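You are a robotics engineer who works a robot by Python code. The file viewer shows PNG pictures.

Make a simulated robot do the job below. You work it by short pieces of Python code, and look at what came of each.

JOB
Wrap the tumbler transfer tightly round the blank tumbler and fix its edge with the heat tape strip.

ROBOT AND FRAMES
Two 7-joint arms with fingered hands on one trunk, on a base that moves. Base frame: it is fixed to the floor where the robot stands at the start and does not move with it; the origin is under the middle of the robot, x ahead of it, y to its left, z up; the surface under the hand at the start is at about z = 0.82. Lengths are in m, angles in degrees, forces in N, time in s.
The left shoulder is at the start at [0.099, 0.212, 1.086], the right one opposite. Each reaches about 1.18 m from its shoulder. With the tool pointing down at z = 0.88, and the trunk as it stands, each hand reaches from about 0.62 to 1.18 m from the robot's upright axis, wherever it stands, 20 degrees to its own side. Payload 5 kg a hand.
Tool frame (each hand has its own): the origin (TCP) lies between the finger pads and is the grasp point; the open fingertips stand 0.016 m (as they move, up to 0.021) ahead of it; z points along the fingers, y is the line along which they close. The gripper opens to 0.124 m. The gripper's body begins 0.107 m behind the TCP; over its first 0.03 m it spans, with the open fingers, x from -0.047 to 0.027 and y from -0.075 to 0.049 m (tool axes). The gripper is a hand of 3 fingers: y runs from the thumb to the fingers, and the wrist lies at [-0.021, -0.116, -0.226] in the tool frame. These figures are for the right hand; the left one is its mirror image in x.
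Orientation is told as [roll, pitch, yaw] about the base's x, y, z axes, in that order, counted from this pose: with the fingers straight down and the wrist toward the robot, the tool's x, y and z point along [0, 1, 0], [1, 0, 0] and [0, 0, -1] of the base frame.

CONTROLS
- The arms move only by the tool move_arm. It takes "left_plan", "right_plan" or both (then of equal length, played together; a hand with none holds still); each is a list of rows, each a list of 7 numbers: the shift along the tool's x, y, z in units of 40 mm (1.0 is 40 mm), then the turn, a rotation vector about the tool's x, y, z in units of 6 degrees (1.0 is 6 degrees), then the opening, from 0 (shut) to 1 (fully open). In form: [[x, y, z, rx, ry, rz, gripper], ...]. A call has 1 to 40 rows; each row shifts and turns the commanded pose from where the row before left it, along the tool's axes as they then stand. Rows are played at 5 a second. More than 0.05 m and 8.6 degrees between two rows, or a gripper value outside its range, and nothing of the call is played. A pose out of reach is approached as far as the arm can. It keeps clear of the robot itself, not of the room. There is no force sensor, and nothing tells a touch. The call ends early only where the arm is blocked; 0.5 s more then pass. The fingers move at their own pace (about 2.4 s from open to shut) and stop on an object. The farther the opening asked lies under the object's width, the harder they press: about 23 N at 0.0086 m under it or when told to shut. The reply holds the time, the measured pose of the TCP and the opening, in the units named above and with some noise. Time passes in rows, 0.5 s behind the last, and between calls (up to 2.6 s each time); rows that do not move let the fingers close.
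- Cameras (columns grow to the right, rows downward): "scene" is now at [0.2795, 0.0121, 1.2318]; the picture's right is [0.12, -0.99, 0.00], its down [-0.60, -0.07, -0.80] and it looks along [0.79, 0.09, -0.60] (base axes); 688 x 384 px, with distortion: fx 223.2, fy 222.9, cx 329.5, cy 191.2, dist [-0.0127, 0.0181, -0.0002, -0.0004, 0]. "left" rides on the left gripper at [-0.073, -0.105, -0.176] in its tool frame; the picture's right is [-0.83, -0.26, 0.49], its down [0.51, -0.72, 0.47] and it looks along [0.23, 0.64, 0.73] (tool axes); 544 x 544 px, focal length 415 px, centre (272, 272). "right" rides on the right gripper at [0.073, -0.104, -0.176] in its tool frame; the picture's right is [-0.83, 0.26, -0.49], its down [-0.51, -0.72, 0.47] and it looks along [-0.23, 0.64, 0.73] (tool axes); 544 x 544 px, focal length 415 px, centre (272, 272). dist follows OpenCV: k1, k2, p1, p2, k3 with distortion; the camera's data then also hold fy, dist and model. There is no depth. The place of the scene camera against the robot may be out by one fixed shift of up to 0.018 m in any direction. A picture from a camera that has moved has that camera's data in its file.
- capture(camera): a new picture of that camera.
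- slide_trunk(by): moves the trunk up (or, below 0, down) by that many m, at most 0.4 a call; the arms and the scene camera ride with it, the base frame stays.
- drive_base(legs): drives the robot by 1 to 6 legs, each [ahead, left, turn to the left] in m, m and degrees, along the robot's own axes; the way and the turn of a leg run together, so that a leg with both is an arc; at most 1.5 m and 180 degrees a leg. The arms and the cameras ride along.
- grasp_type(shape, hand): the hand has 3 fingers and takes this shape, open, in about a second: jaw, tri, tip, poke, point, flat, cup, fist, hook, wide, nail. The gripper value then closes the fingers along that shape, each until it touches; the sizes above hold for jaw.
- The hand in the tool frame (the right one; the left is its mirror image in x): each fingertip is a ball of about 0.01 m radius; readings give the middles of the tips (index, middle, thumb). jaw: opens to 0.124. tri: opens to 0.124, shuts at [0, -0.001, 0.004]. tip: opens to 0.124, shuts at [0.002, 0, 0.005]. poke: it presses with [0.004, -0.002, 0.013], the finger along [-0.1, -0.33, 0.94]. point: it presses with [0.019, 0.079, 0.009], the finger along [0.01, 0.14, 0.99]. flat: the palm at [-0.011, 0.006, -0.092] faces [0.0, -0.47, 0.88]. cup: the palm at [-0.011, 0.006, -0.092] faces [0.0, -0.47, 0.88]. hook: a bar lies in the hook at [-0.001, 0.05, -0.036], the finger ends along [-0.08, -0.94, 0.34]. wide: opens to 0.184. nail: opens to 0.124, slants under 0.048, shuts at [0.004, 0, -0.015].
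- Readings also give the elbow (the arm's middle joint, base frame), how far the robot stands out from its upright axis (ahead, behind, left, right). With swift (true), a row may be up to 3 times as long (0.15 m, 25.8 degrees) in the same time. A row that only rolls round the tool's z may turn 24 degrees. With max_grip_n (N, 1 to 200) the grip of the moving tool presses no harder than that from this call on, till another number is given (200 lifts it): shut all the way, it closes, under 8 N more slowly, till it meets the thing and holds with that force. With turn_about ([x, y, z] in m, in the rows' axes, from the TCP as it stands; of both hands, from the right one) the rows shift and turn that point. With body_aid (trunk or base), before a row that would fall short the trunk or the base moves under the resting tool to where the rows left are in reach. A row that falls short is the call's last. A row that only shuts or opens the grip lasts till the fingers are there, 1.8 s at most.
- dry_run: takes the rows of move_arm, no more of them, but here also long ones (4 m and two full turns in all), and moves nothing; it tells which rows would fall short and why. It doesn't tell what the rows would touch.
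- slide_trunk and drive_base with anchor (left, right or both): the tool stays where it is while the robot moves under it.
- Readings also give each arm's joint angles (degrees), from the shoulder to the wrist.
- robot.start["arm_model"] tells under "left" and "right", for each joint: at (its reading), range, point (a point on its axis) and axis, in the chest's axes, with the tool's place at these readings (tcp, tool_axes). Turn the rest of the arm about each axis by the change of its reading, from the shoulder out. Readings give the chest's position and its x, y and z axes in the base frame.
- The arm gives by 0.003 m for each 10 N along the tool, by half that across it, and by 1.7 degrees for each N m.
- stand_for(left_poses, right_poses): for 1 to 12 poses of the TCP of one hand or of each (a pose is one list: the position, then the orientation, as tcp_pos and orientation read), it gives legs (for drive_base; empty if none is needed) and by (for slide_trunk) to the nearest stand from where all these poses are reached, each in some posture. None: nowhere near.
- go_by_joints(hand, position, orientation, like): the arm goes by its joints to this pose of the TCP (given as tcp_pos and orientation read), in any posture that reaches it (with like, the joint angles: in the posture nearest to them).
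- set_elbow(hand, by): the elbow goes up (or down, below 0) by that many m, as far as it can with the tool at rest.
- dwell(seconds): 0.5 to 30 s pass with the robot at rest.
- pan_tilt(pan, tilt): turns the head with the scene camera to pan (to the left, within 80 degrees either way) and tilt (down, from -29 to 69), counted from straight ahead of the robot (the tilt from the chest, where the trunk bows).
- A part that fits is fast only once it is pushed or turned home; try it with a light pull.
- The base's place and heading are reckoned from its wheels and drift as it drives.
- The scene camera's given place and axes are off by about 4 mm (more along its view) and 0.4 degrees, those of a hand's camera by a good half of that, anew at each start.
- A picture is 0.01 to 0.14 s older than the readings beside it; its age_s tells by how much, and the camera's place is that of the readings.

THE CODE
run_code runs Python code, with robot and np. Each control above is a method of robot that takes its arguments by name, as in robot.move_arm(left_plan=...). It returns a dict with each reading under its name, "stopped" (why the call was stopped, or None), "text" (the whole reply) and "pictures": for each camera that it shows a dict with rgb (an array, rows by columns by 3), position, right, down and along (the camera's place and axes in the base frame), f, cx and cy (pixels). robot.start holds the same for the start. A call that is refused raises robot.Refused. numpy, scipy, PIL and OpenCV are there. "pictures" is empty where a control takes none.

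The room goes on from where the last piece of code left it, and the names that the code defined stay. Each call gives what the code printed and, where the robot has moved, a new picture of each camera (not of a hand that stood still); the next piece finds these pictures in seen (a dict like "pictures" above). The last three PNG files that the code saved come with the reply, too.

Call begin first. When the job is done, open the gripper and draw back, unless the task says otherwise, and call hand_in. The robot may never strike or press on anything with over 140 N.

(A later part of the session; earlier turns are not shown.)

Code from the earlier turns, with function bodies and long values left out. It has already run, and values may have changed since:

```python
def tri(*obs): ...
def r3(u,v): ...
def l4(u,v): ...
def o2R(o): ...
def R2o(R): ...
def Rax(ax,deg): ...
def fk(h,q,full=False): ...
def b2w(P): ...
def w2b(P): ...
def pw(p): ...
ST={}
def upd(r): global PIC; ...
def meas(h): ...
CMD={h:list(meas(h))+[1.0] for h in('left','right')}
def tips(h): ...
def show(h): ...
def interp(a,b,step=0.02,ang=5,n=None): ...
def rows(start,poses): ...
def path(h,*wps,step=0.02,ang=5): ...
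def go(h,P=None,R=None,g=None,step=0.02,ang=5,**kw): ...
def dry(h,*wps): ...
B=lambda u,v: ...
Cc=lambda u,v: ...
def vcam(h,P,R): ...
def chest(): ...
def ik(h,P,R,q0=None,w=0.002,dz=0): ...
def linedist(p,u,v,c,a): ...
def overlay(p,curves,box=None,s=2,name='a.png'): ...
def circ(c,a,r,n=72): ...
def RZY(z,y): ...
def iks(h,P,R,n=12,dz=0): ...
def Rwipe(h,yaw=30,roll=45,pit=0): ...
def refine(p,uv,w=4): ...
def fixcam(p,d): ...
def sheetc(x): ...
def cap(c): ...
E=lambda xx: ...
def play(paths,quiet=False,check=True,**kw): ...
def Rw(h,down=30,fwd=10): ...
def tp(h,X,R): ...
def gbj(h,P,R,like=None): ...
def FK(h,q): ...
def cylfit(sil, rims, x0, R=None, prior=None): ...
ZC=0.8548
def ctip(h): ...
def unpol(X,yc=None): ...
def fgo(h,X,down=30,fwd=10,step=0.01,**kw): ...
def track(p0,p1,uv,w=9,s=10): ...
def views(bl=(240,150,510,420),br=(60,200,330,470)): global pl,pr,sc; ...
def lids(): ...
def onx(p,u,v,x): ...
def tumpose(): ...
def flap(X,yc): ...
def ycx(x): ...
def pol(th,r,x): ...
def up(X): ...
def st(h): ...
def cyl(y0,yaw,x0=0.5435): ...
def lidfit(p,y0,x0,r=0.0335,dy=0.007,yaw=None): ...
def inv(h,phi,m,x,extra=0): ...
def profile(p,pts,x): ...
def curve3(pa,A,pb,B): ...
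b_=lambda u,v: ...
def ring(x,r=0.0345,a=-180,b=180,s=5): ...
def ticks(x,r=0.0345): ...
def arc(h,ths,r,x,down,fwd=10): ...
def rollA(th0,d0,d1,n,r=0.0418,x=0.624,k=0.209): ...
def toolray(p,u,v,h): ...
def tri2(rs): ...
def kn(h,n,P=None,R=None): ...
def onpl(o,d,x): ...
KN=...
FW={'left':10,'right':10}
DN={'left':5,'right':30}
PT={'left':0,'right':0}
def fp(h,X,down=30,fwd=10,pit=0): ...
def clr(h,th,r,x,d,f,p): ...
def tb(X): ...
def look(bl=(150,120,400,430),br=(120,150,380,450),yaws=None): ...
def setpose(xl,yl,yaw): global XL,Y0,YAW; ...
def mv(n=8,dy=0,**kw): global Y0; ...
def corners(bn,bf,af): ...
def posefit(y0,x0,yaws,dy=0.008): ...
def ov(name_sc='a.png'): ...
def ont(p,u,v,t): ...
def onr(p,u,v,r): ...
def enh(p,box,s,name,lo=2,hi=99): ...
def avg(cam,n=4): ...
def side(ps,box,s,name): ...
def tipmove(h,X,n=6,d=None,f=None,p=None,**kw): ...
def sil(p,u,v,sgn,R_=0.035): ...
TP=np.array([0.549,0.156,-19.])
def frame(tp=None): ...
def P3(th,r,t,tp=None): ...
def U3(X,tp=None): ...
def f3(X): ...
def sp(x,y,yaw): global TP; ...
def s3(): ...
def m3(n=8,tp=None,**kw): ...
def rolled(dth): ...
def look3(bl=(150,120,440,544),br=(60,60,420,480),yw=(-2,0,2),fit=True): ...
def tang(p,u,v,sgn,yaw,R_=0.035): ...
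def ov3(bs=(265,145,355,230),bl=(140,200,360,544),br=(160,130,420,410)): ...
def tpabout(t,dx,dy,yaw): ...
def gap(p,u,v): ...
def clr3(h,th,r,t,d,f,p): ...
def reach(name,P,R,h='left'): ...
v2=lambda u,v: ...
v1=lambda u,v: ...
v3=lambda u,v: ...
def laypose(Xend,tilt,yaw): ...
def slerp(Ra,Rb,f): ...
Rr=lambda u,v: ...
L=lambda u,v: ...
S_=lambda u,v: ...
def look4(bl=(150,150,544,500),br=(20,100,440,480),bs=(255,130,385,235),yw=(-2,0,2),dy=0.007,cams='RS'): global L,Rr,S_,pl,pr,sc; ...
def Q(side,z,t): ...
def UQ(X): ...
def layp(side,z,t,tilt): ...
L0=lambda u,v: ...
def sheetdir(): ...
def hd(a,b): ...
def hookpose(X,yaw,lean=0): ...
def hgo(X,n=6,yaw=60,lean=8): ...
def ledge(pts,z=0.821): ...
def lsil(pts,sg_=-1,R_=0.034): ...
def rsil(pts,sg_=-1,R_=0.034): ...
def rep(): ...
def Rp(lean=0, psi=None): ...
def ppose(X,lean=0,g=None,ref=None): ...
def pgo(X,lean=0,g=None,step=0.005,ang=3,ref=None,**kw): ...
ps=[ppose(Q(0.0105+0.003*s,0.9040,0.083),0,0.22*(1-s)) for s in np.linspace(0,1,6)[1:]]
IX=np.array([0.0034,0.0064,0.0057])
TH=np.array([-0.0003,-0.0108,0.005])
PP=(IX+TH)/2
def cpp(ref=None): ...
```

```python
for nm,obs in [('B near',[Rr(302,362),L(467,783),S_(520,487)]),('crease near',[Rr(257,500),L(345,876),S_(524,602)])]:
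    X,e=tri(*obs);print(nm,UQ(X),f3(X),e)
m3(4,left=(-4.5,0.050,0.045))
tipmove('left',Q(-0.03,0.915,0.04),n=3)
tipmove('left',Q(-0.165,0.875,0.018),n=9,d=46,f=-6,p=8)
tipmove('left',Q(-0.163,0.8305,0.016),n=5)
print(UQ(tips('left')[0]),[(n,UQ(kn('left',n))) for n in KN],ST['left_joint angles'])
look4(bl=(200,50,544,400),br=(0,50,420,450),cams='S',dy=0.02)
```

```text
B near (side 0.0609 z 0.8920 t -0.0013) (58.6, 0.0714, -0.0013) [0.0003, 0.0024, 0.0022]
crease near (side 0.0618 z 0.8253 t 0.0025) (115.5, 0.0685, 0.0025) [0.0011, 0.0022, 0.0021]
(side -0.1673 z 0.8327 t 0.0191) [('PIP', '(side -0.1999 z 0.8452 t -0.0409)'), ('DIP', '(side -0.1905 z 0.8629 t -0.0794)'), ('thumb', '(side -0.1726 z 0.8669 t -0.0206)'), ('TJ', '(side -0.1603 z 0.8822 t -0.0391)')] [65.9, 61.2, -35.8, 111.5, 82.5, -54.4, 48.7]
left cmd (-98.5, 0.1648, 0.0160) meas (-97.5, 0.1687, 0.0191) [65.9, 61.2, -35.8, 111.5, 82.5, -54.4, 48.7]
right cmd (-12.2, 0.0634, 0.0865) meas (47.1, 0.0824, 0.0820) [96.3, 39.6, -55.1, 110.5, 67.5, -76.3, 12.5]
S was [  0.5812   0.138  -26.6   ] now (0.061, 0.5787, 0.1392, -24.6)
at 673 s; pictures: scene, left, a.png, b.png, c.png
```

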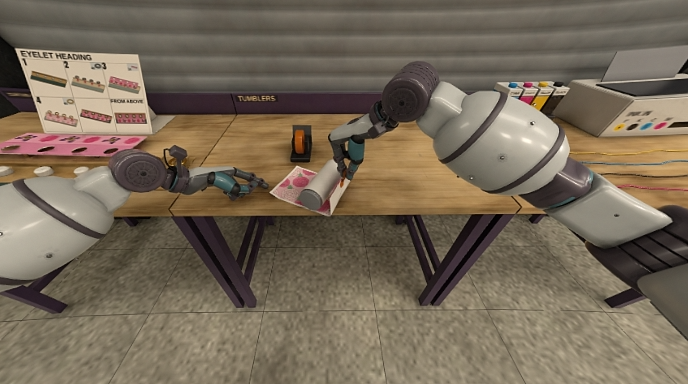

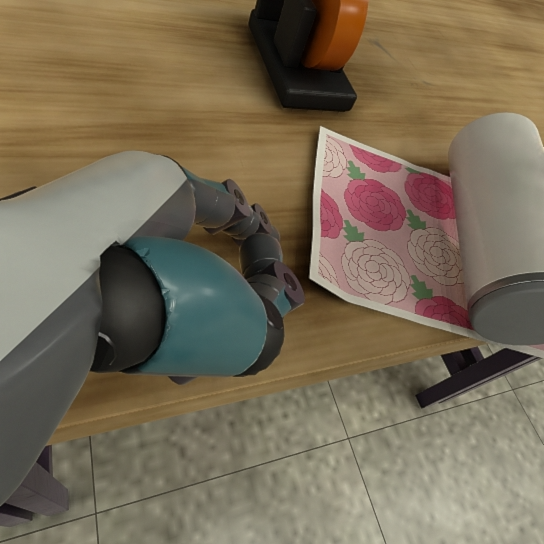

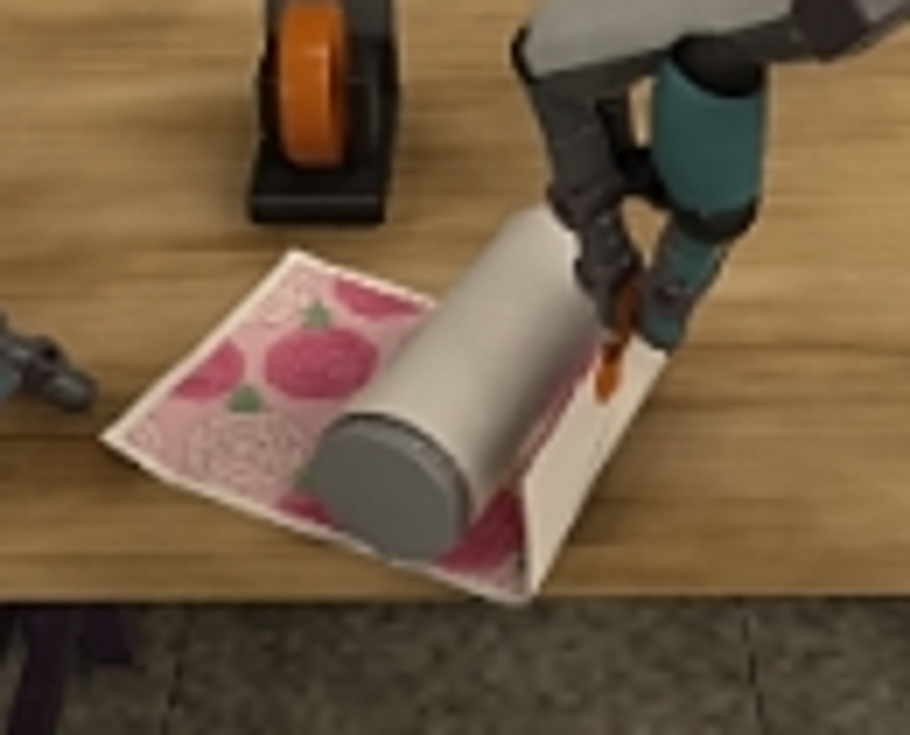

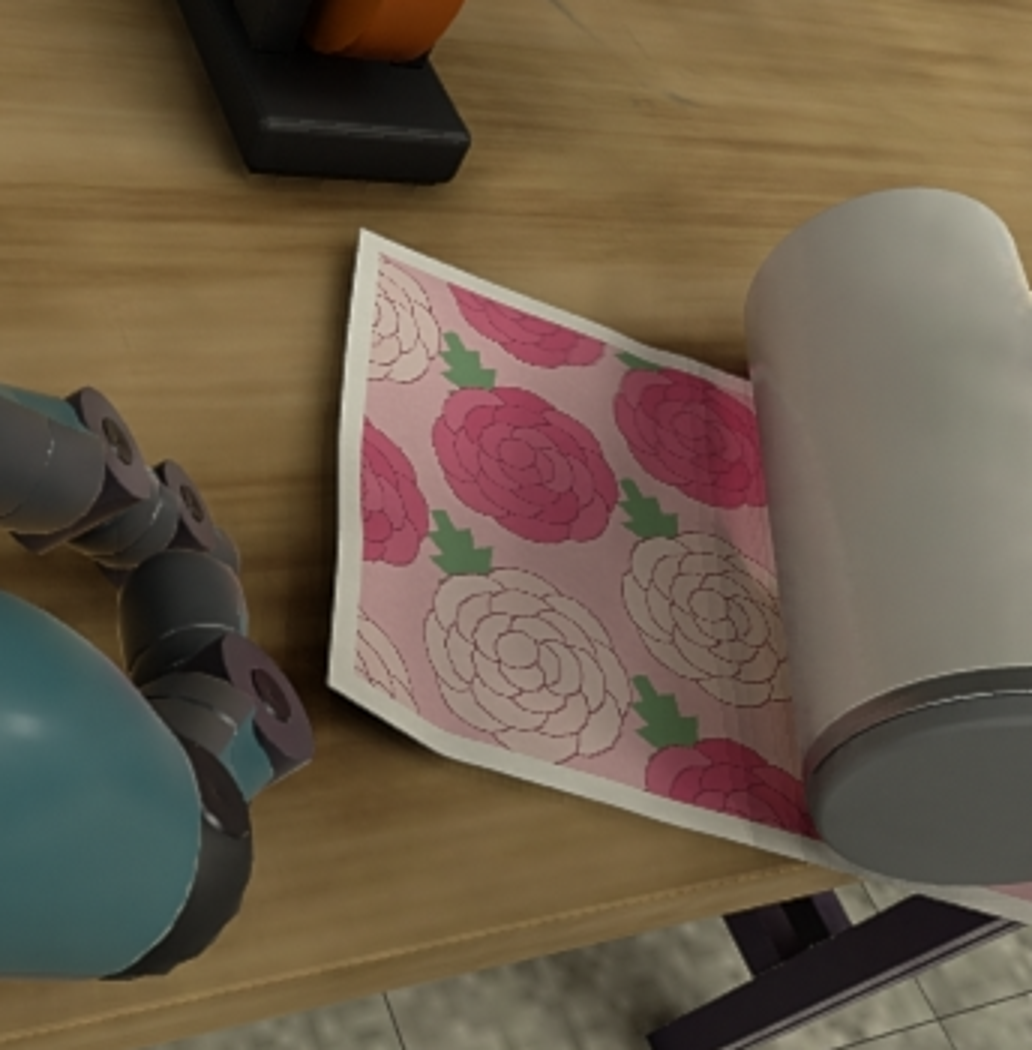

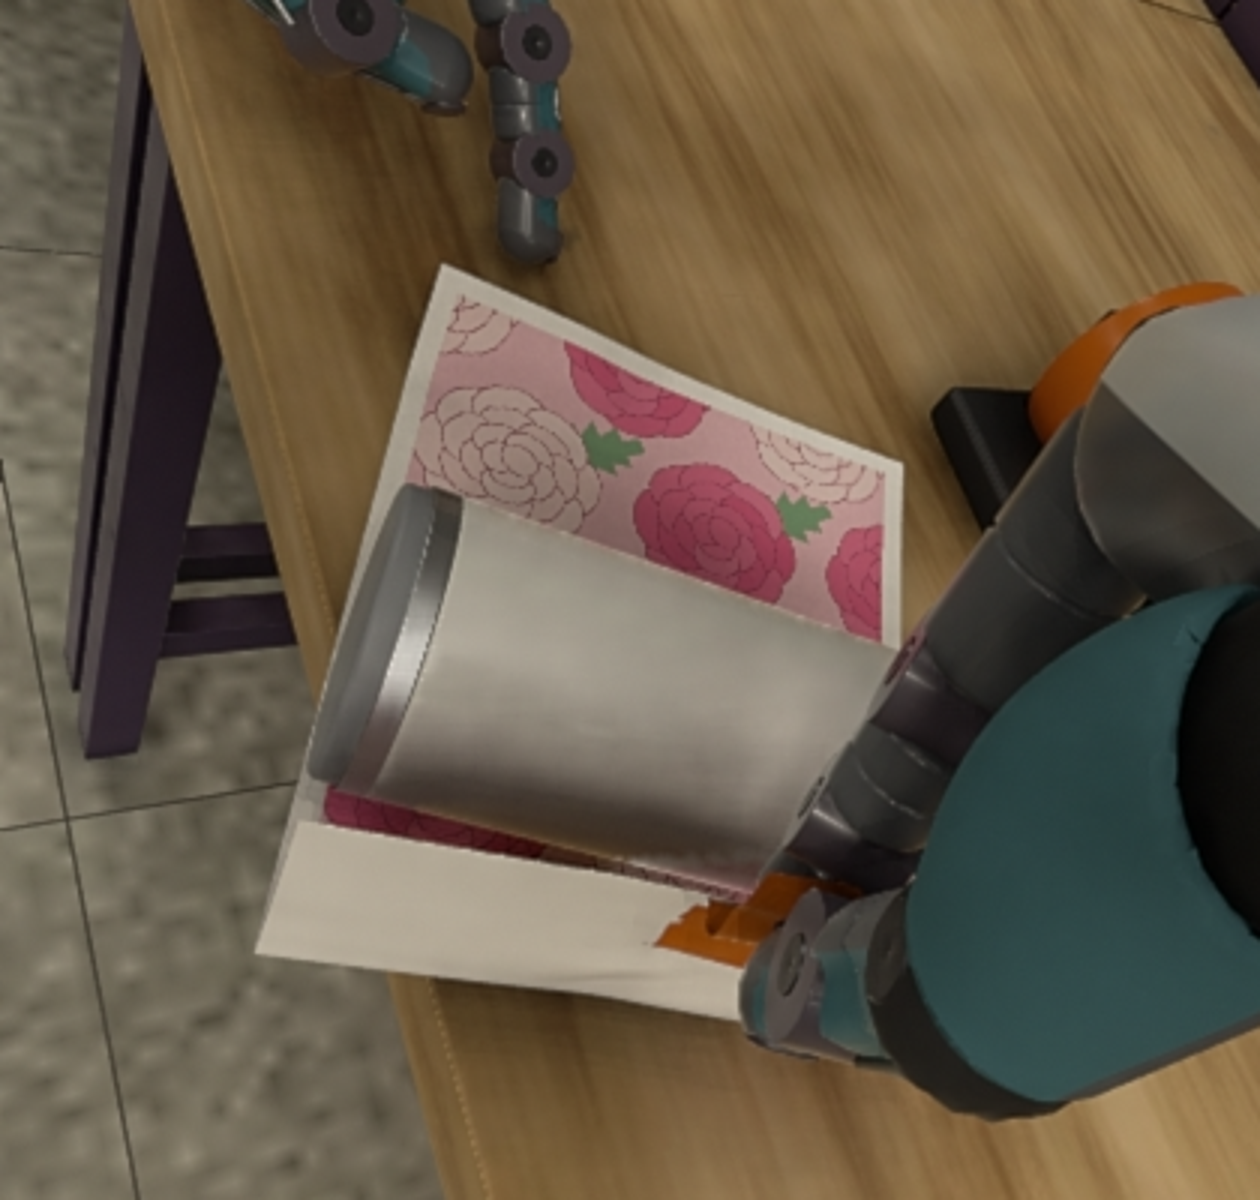

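```python
X,e=tri(Rr(443,264),L(328,683),S_(100,438));print(UQ(X),e)
X,e=tri(Rr(903,464),L(361,229),S_(293,250));print(UQ(X),e)
tipmove('left',Q(-0.150,0.8278,0.007),n=3)
print(UQ(tips('left')[0]))
tipmove('left',Q(-0.126,0.8280,0.008),n=7)
print(UQ(tips('left')[0]))
look4(bl=(200,50,544,400),br=(0,50,420,450),cams='',dy=0.02)
```

```text
(side -0.1370 z 0.8347 t -0.0011) [0.0009, 0.0015, 0.0012]
(side -0.1432 z 0.8271 t 0.1592) [0.0014, 0.002, 0.0008]
(side -0.1540 z 0.8290 t 0.0098)
(side -0.1311 z 0.8300 t 0.0092)
left cmd (-102.0, 0.1288, 0.0080) meas (-100.7, 0.1335, 0.0092) [64.3, 61.1, -36.3, 116.5, 77.6, -53.2, 54.4]
right cmd (-12.2, 0.0634, 0.0865) meas (47.0, 0.0825, 0.0818) [96.3, 39.6, -55.1, 110.5, 67.5, -76.3, 12.5]
at 676 s; pictures: scene, left, a.png, b.png, c.png
```

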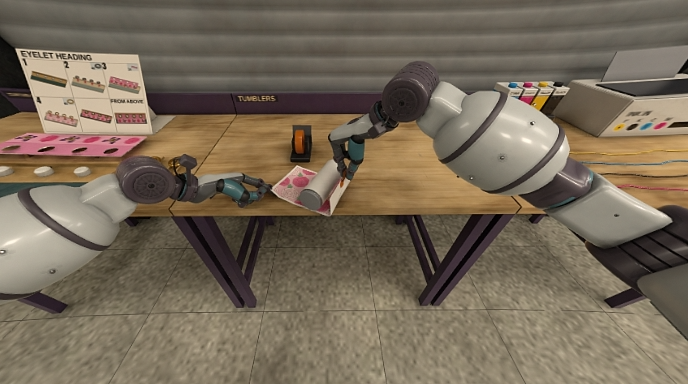

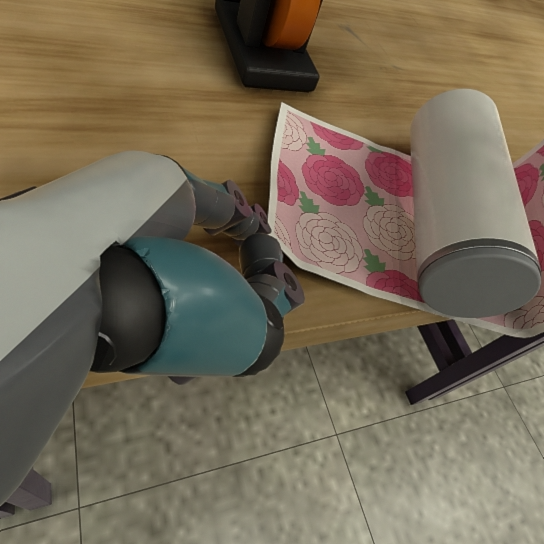

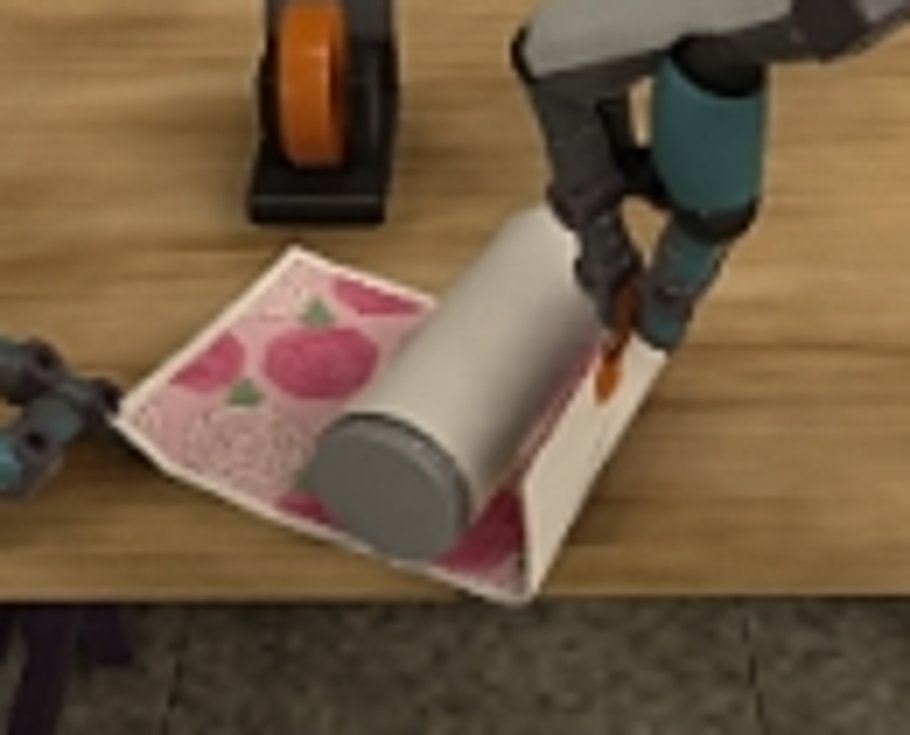

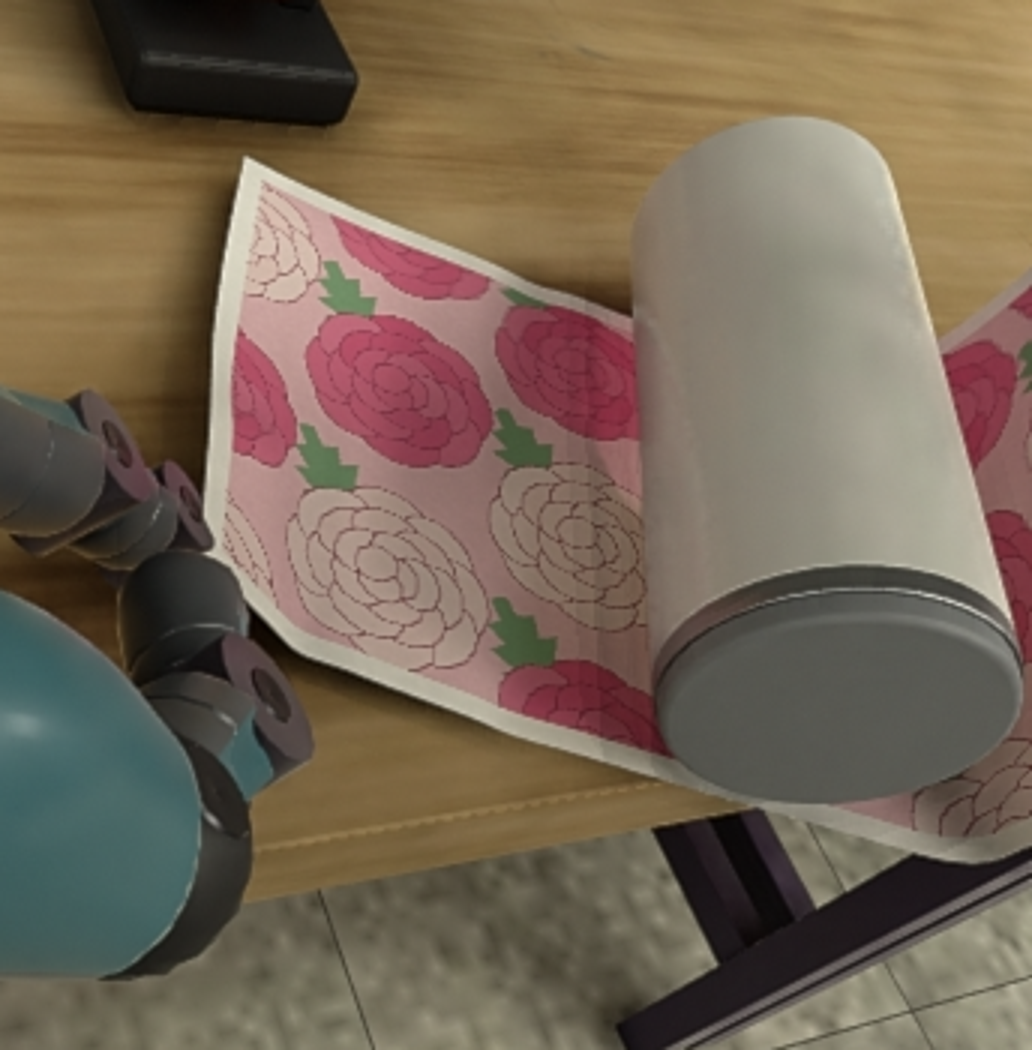

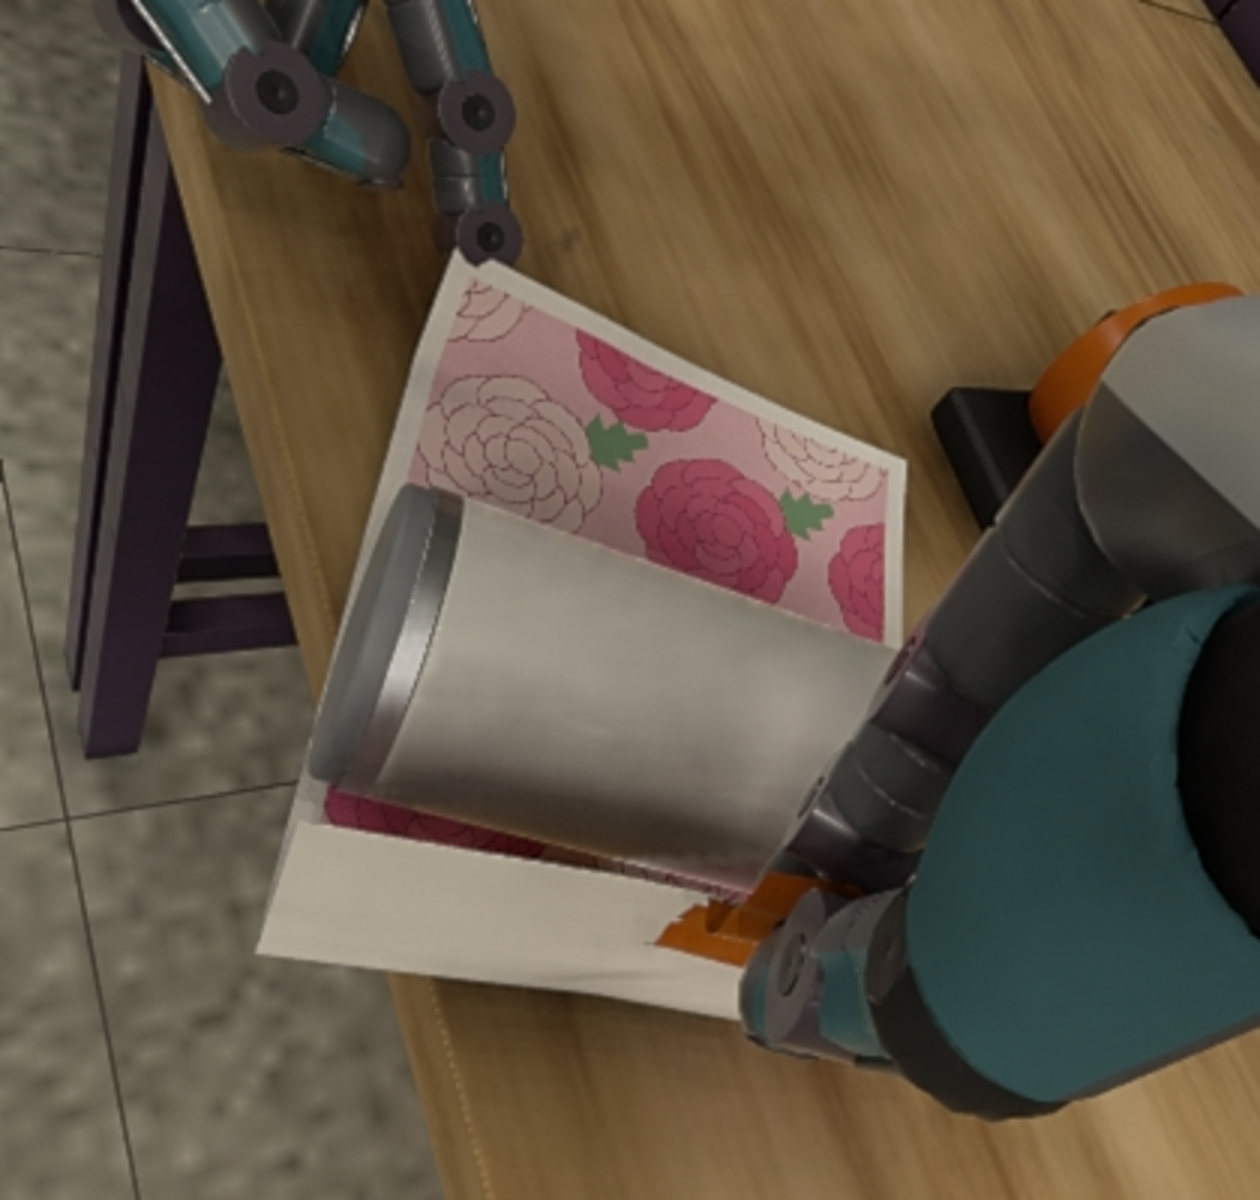

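```python
def lpath(pts,d=None,f=None,p=None,sub=3):
    a=ctip('left');o0=np.array([DN['left'],FW['left'],PT['left']]);o1=np.array([o0[0] if d is None else d,o0[1] if f is None else f,o0[2] if p is None else p],float)
    X=[];
    for b in pts:
        X+=[a+(b-a)*s for s in np.linspace(0,1,sub+1)[1:]];a=b
    ps=[fp('left',x,*(o0+(o1-o0)*(i+1)/len(X))) for i,x in enumerate(X)]
    play({'left':ps},quiet=True);DN['left'],FW['left'],PT['left']=[float(v) for v in o1]
lpath([Q(-0.112,0.834,0.012),Q(-0.098,0.846,0.018),Q(-0.084,0.866,0.024),Q(-0.066,0.884,0.027)],f=-10,p=6)
print(UQ(tips('left')[0]))
look4(bl=(200,0,544,400),br=(0,50,420,450),cams='',dy=0.02)
```

```text
(side -0.0691 z 0.8853 t 0.0282)
left cmd (-66.1, 0.0722, 0.0270) meas (-66.2, 0.0755, 0.0282) [72.0, 56.3, -38.3, 119.7, 76.6, -60.7, 60.9]
right cmd (-12.2, 0.0634, 0.0865) meas (47.2, 0.0825, 0.0822) [96.3, 39.6, -55.1, 110.5, 67.5, -76.3, 12.5]
at 679 s; pictures: scene, left, a.png, b.png, c.png
```

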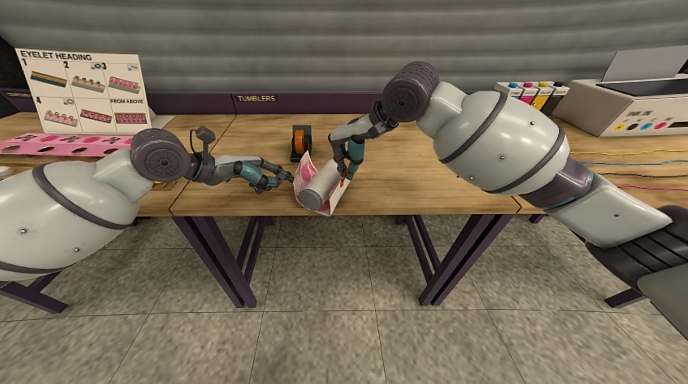

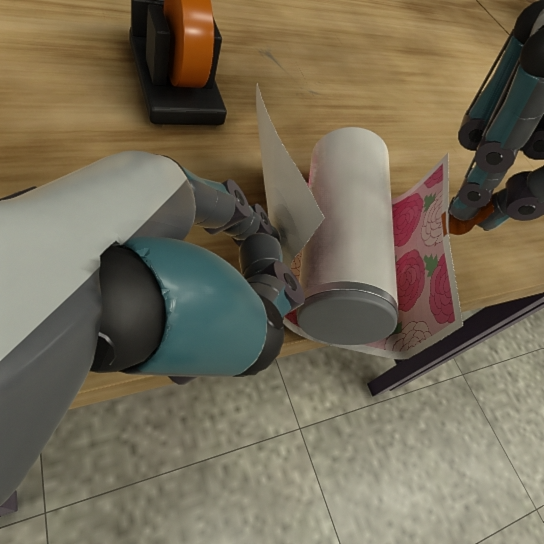

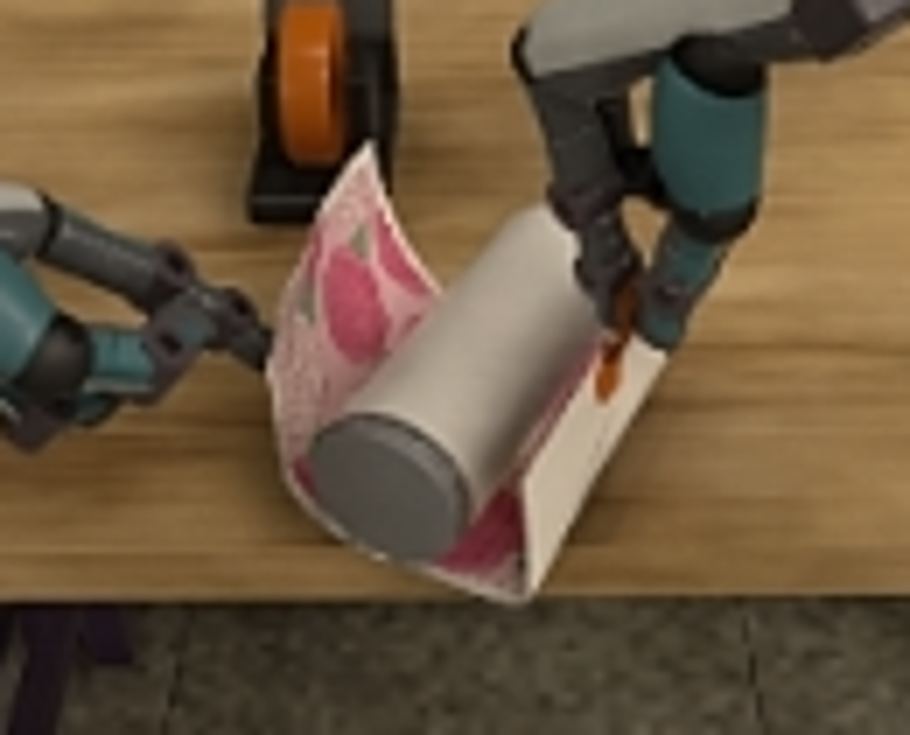

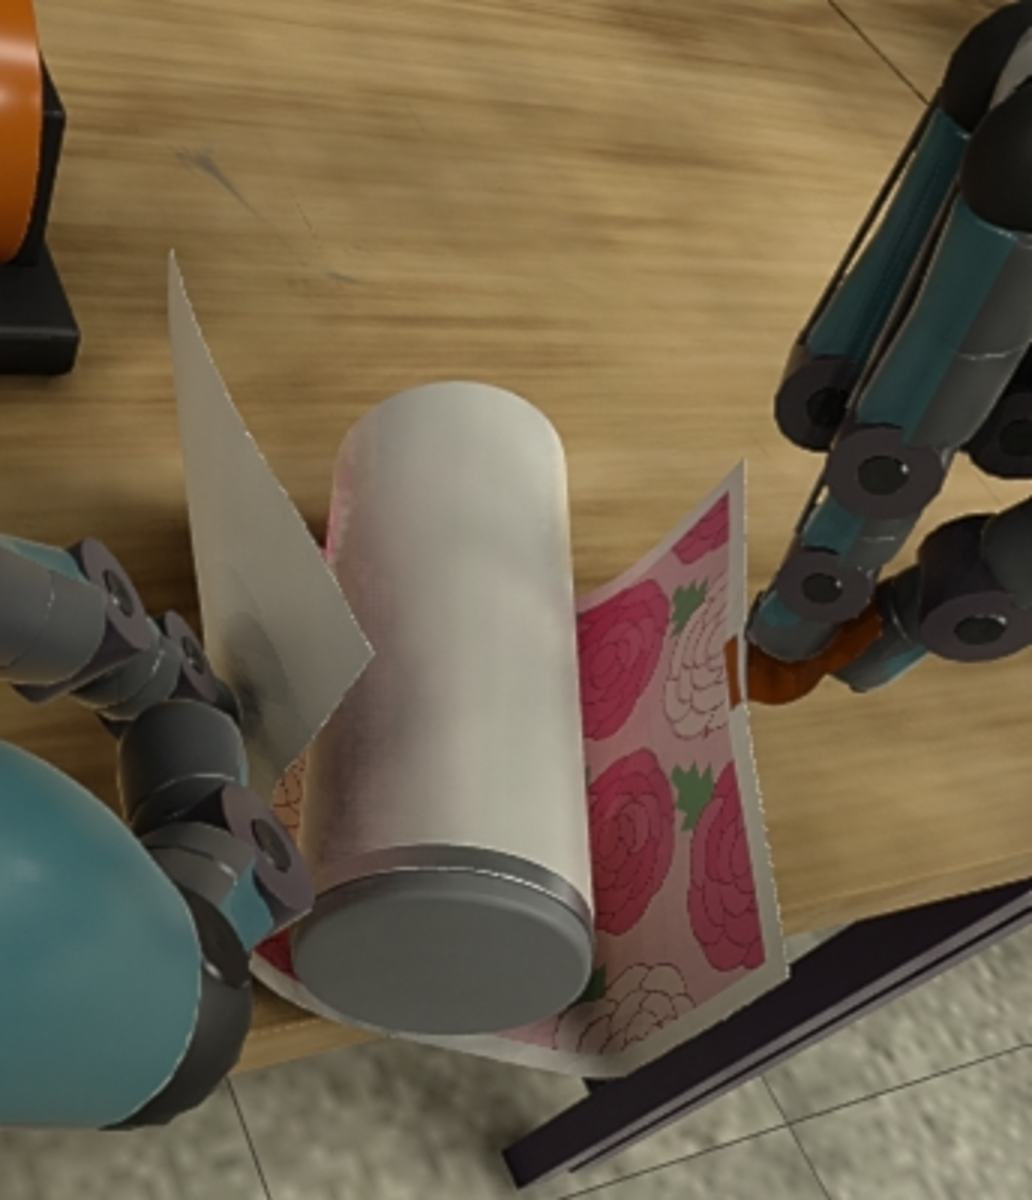

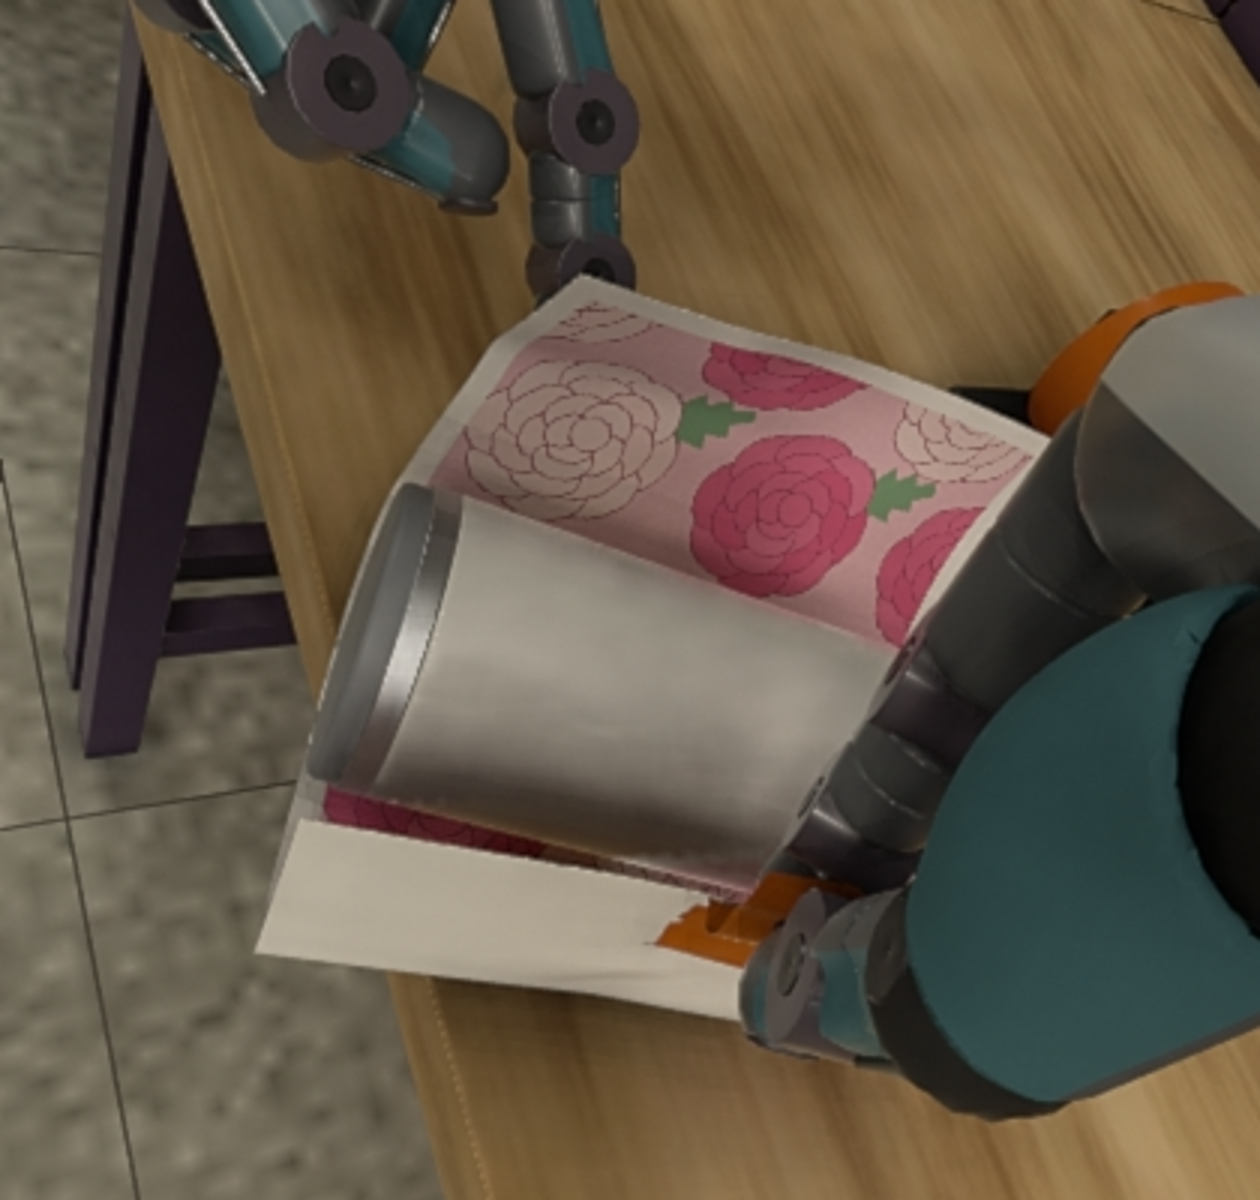

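```python
lpath([Q(-0.046,0.894,0.040),Q(-0.027,0.897,0.050),P3(-14,0.047,0.052),P3(1,0.046,0.052)],d=44,f=-9,p=8)
print(UQ(tips('left')[0]))
look4(bl=(180,50,500,400),br=(0,100,420,450),cams='S',dy=0.02)
```

```text
(side -0.0020 z 0.9018 t 0.0528)
left cmd (1.0, 0.0460, 0.0520) meas (-2.4, 0.0470, 0.0528) [75.1, 49.1, -40.7, 122.0, 70.1, -64.6, 71.2]
right cmd (-12.2, 0.0634, 0.0865) meas (47.0, 0.0824, 0.0820) [96.3, 39.6, -55.1, 110.5, 67.5, -76.3, 12.5]
S was [  0.5812   0.138  -26.6   ] now (0.064, 0.5837, 0.1368, -24.6)
at 682 s; pictures: scene, left, a.png, b.png, c.png
```

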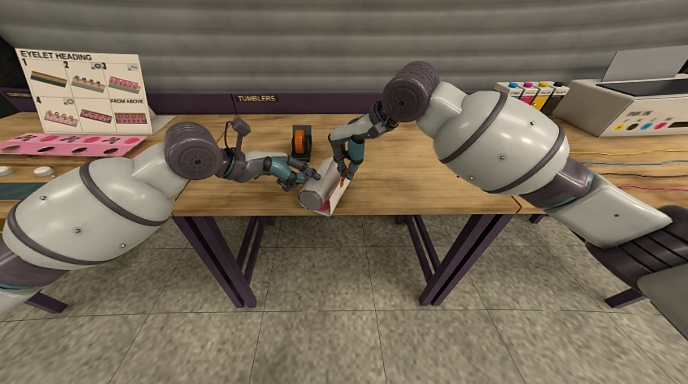

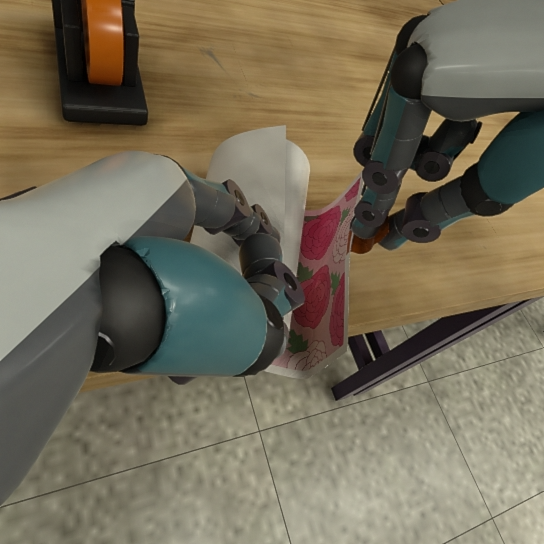

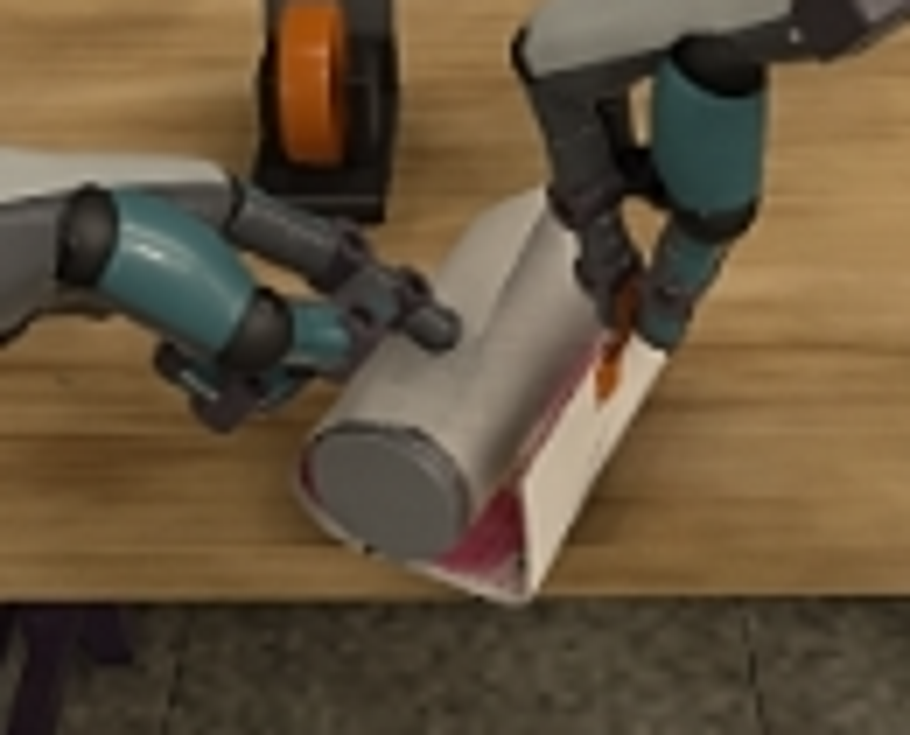

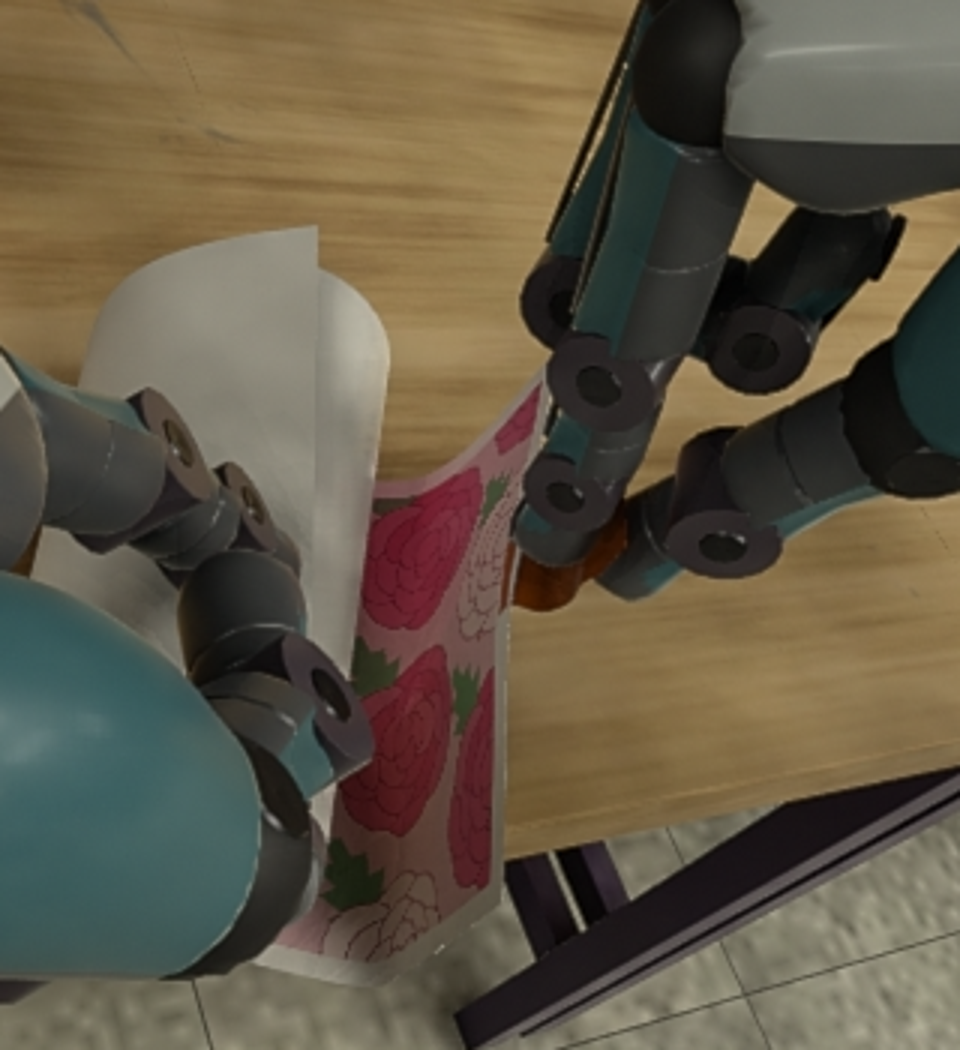

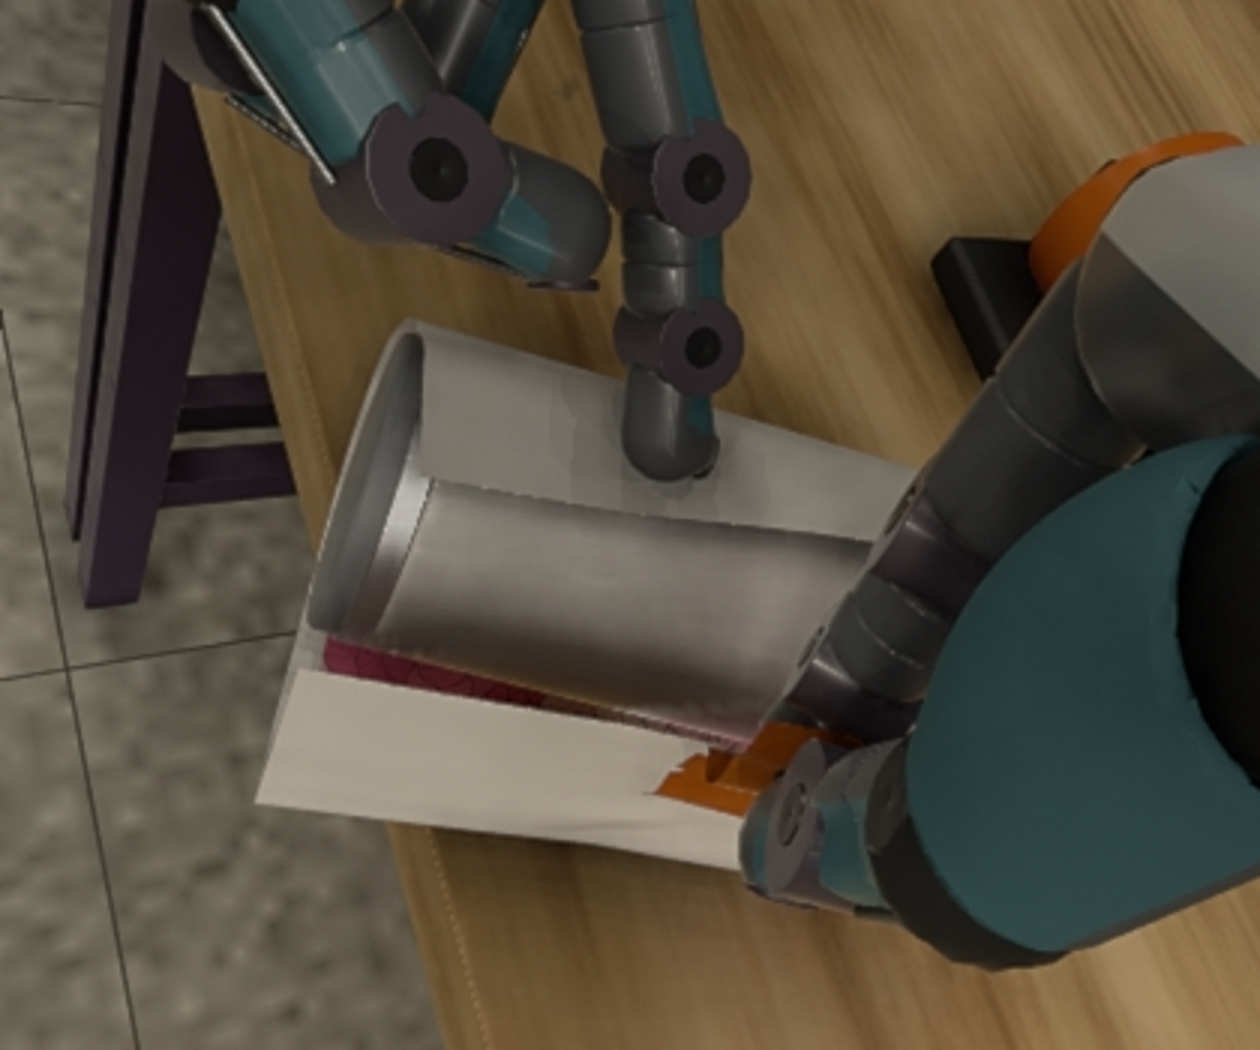

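```python
for nm,obs in [('A near',[Rr(421,477),S_(413,428)]),('A far',[L(318,226),S_(545,186)])]:
    X,e=tri(*obs);print(nm,UQ(X),f3(X),e)
print('A edge on r',[f3(onr(*Rr(u,v),r_)) for u,v,r_ in [(421,477,0.0352),(650,517,0.038),(870,541,0.041)]])
m3(3,left=(2.0,0.0415,0.052))
print(f3(tips('left')[0]))
def both(n,tp=None,left=None,X=None,lean=None,ref=None,g=None):
    # left: (th,r,t,d,f,p) in the moving frame; X: (side,z,t) of the right reference point in the final frame
    global LEAN
    tp0=TP.copy();tp1=tp0 if tp is None else np.array(tp,float);ps={}
    if left is not None:
        a=np.r_[U3(ctip('left')),DN['left'],FW['left'],PT['left']];v=list(left)+[None]*(6-len(left));b=np.array([a[i] if v[i] is None else v[i] for i in range(6)],float)
        ps['left']=[fp('left',P3(*(a+(b-a)*s)[:3],tp0+(tp1-tp0)*s),*(a+(b-a)*s)[3:]) for s in np.linspace(0,1,n+1)[1:]]
    if X is not None:
        x0=cpp(ref);l0=LEAN;l1=l0 if lean is None else lean
        c1,a1,s1=frame(tp1);x1=c1+a1*X[2]+s1*X[0];x1[2]=X[1]
        ps['right']=[ppose(x0+(x1-x0)*s,l0+(l1-l0)*s,g,ref) for s in np.linspace(0,1,n+1)[1:]]
    play(ps,quiet=True);sp(*tp1)
    if left is not None: DN['left'],FW['left'],PT['left']=[float(x) for x in b[3:]]
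    if X is not None: LEAN=l1
LEAN=0.
def pq(th,r,t): return (r*np.sin(np.radians(th)),ZC+r*np.cos(np.radians(th)),t)
both(12,tp=rolled(20),left=(22.0,0.0415,0.052),X=(0.060,0.912,0.083))
print(TP,f3(tips('left')[0]))
look4(bl=(180,50,500,400),br=(0,100,420,450),cams='S',dy=0.01)
```

```text
A near (side 0.0118 z 0.8860 t 0.0109) (20.7, 0.0333, 0.0109) [0.0034, 0.0034]
A far (side -0.0061 z 0.9069 t 0.1601) (-6.6, 0.0525, 0.1601) [0.0032, 0.0032]
A edge on r ['(26.9, 0.0352, 0.0105)', '(18.6, 0.0380, 0.0552)', '(5.6, 0.0410, 0.1044)']
(-1.3, 0.0436, 0.0536)
[  0.5744   0.1244 -26.6   ] (19.0, 0.0394, 0.0528)
left cmd (22.0, 0.0415, 0.0520) meas (19.0, 0.0394, 0.0528) [74.7, 46.8, -42.2, 123.9, 66.0, -65.2, 74.5]
right cmd (-18.7, 0.0665, 0.0865) meas (42.9, 0.0776, 0.0843) [95.9, 40.4, -54.8, 111.0, 67.9, -76.2, 12.1]
S was [  0.5744   0.1244 -26.6   ] now (0.065, 0.5794, 0.1332, -24.6)
at 686 s; pictures: scene, right, left, a.png, b.png, c.png
```

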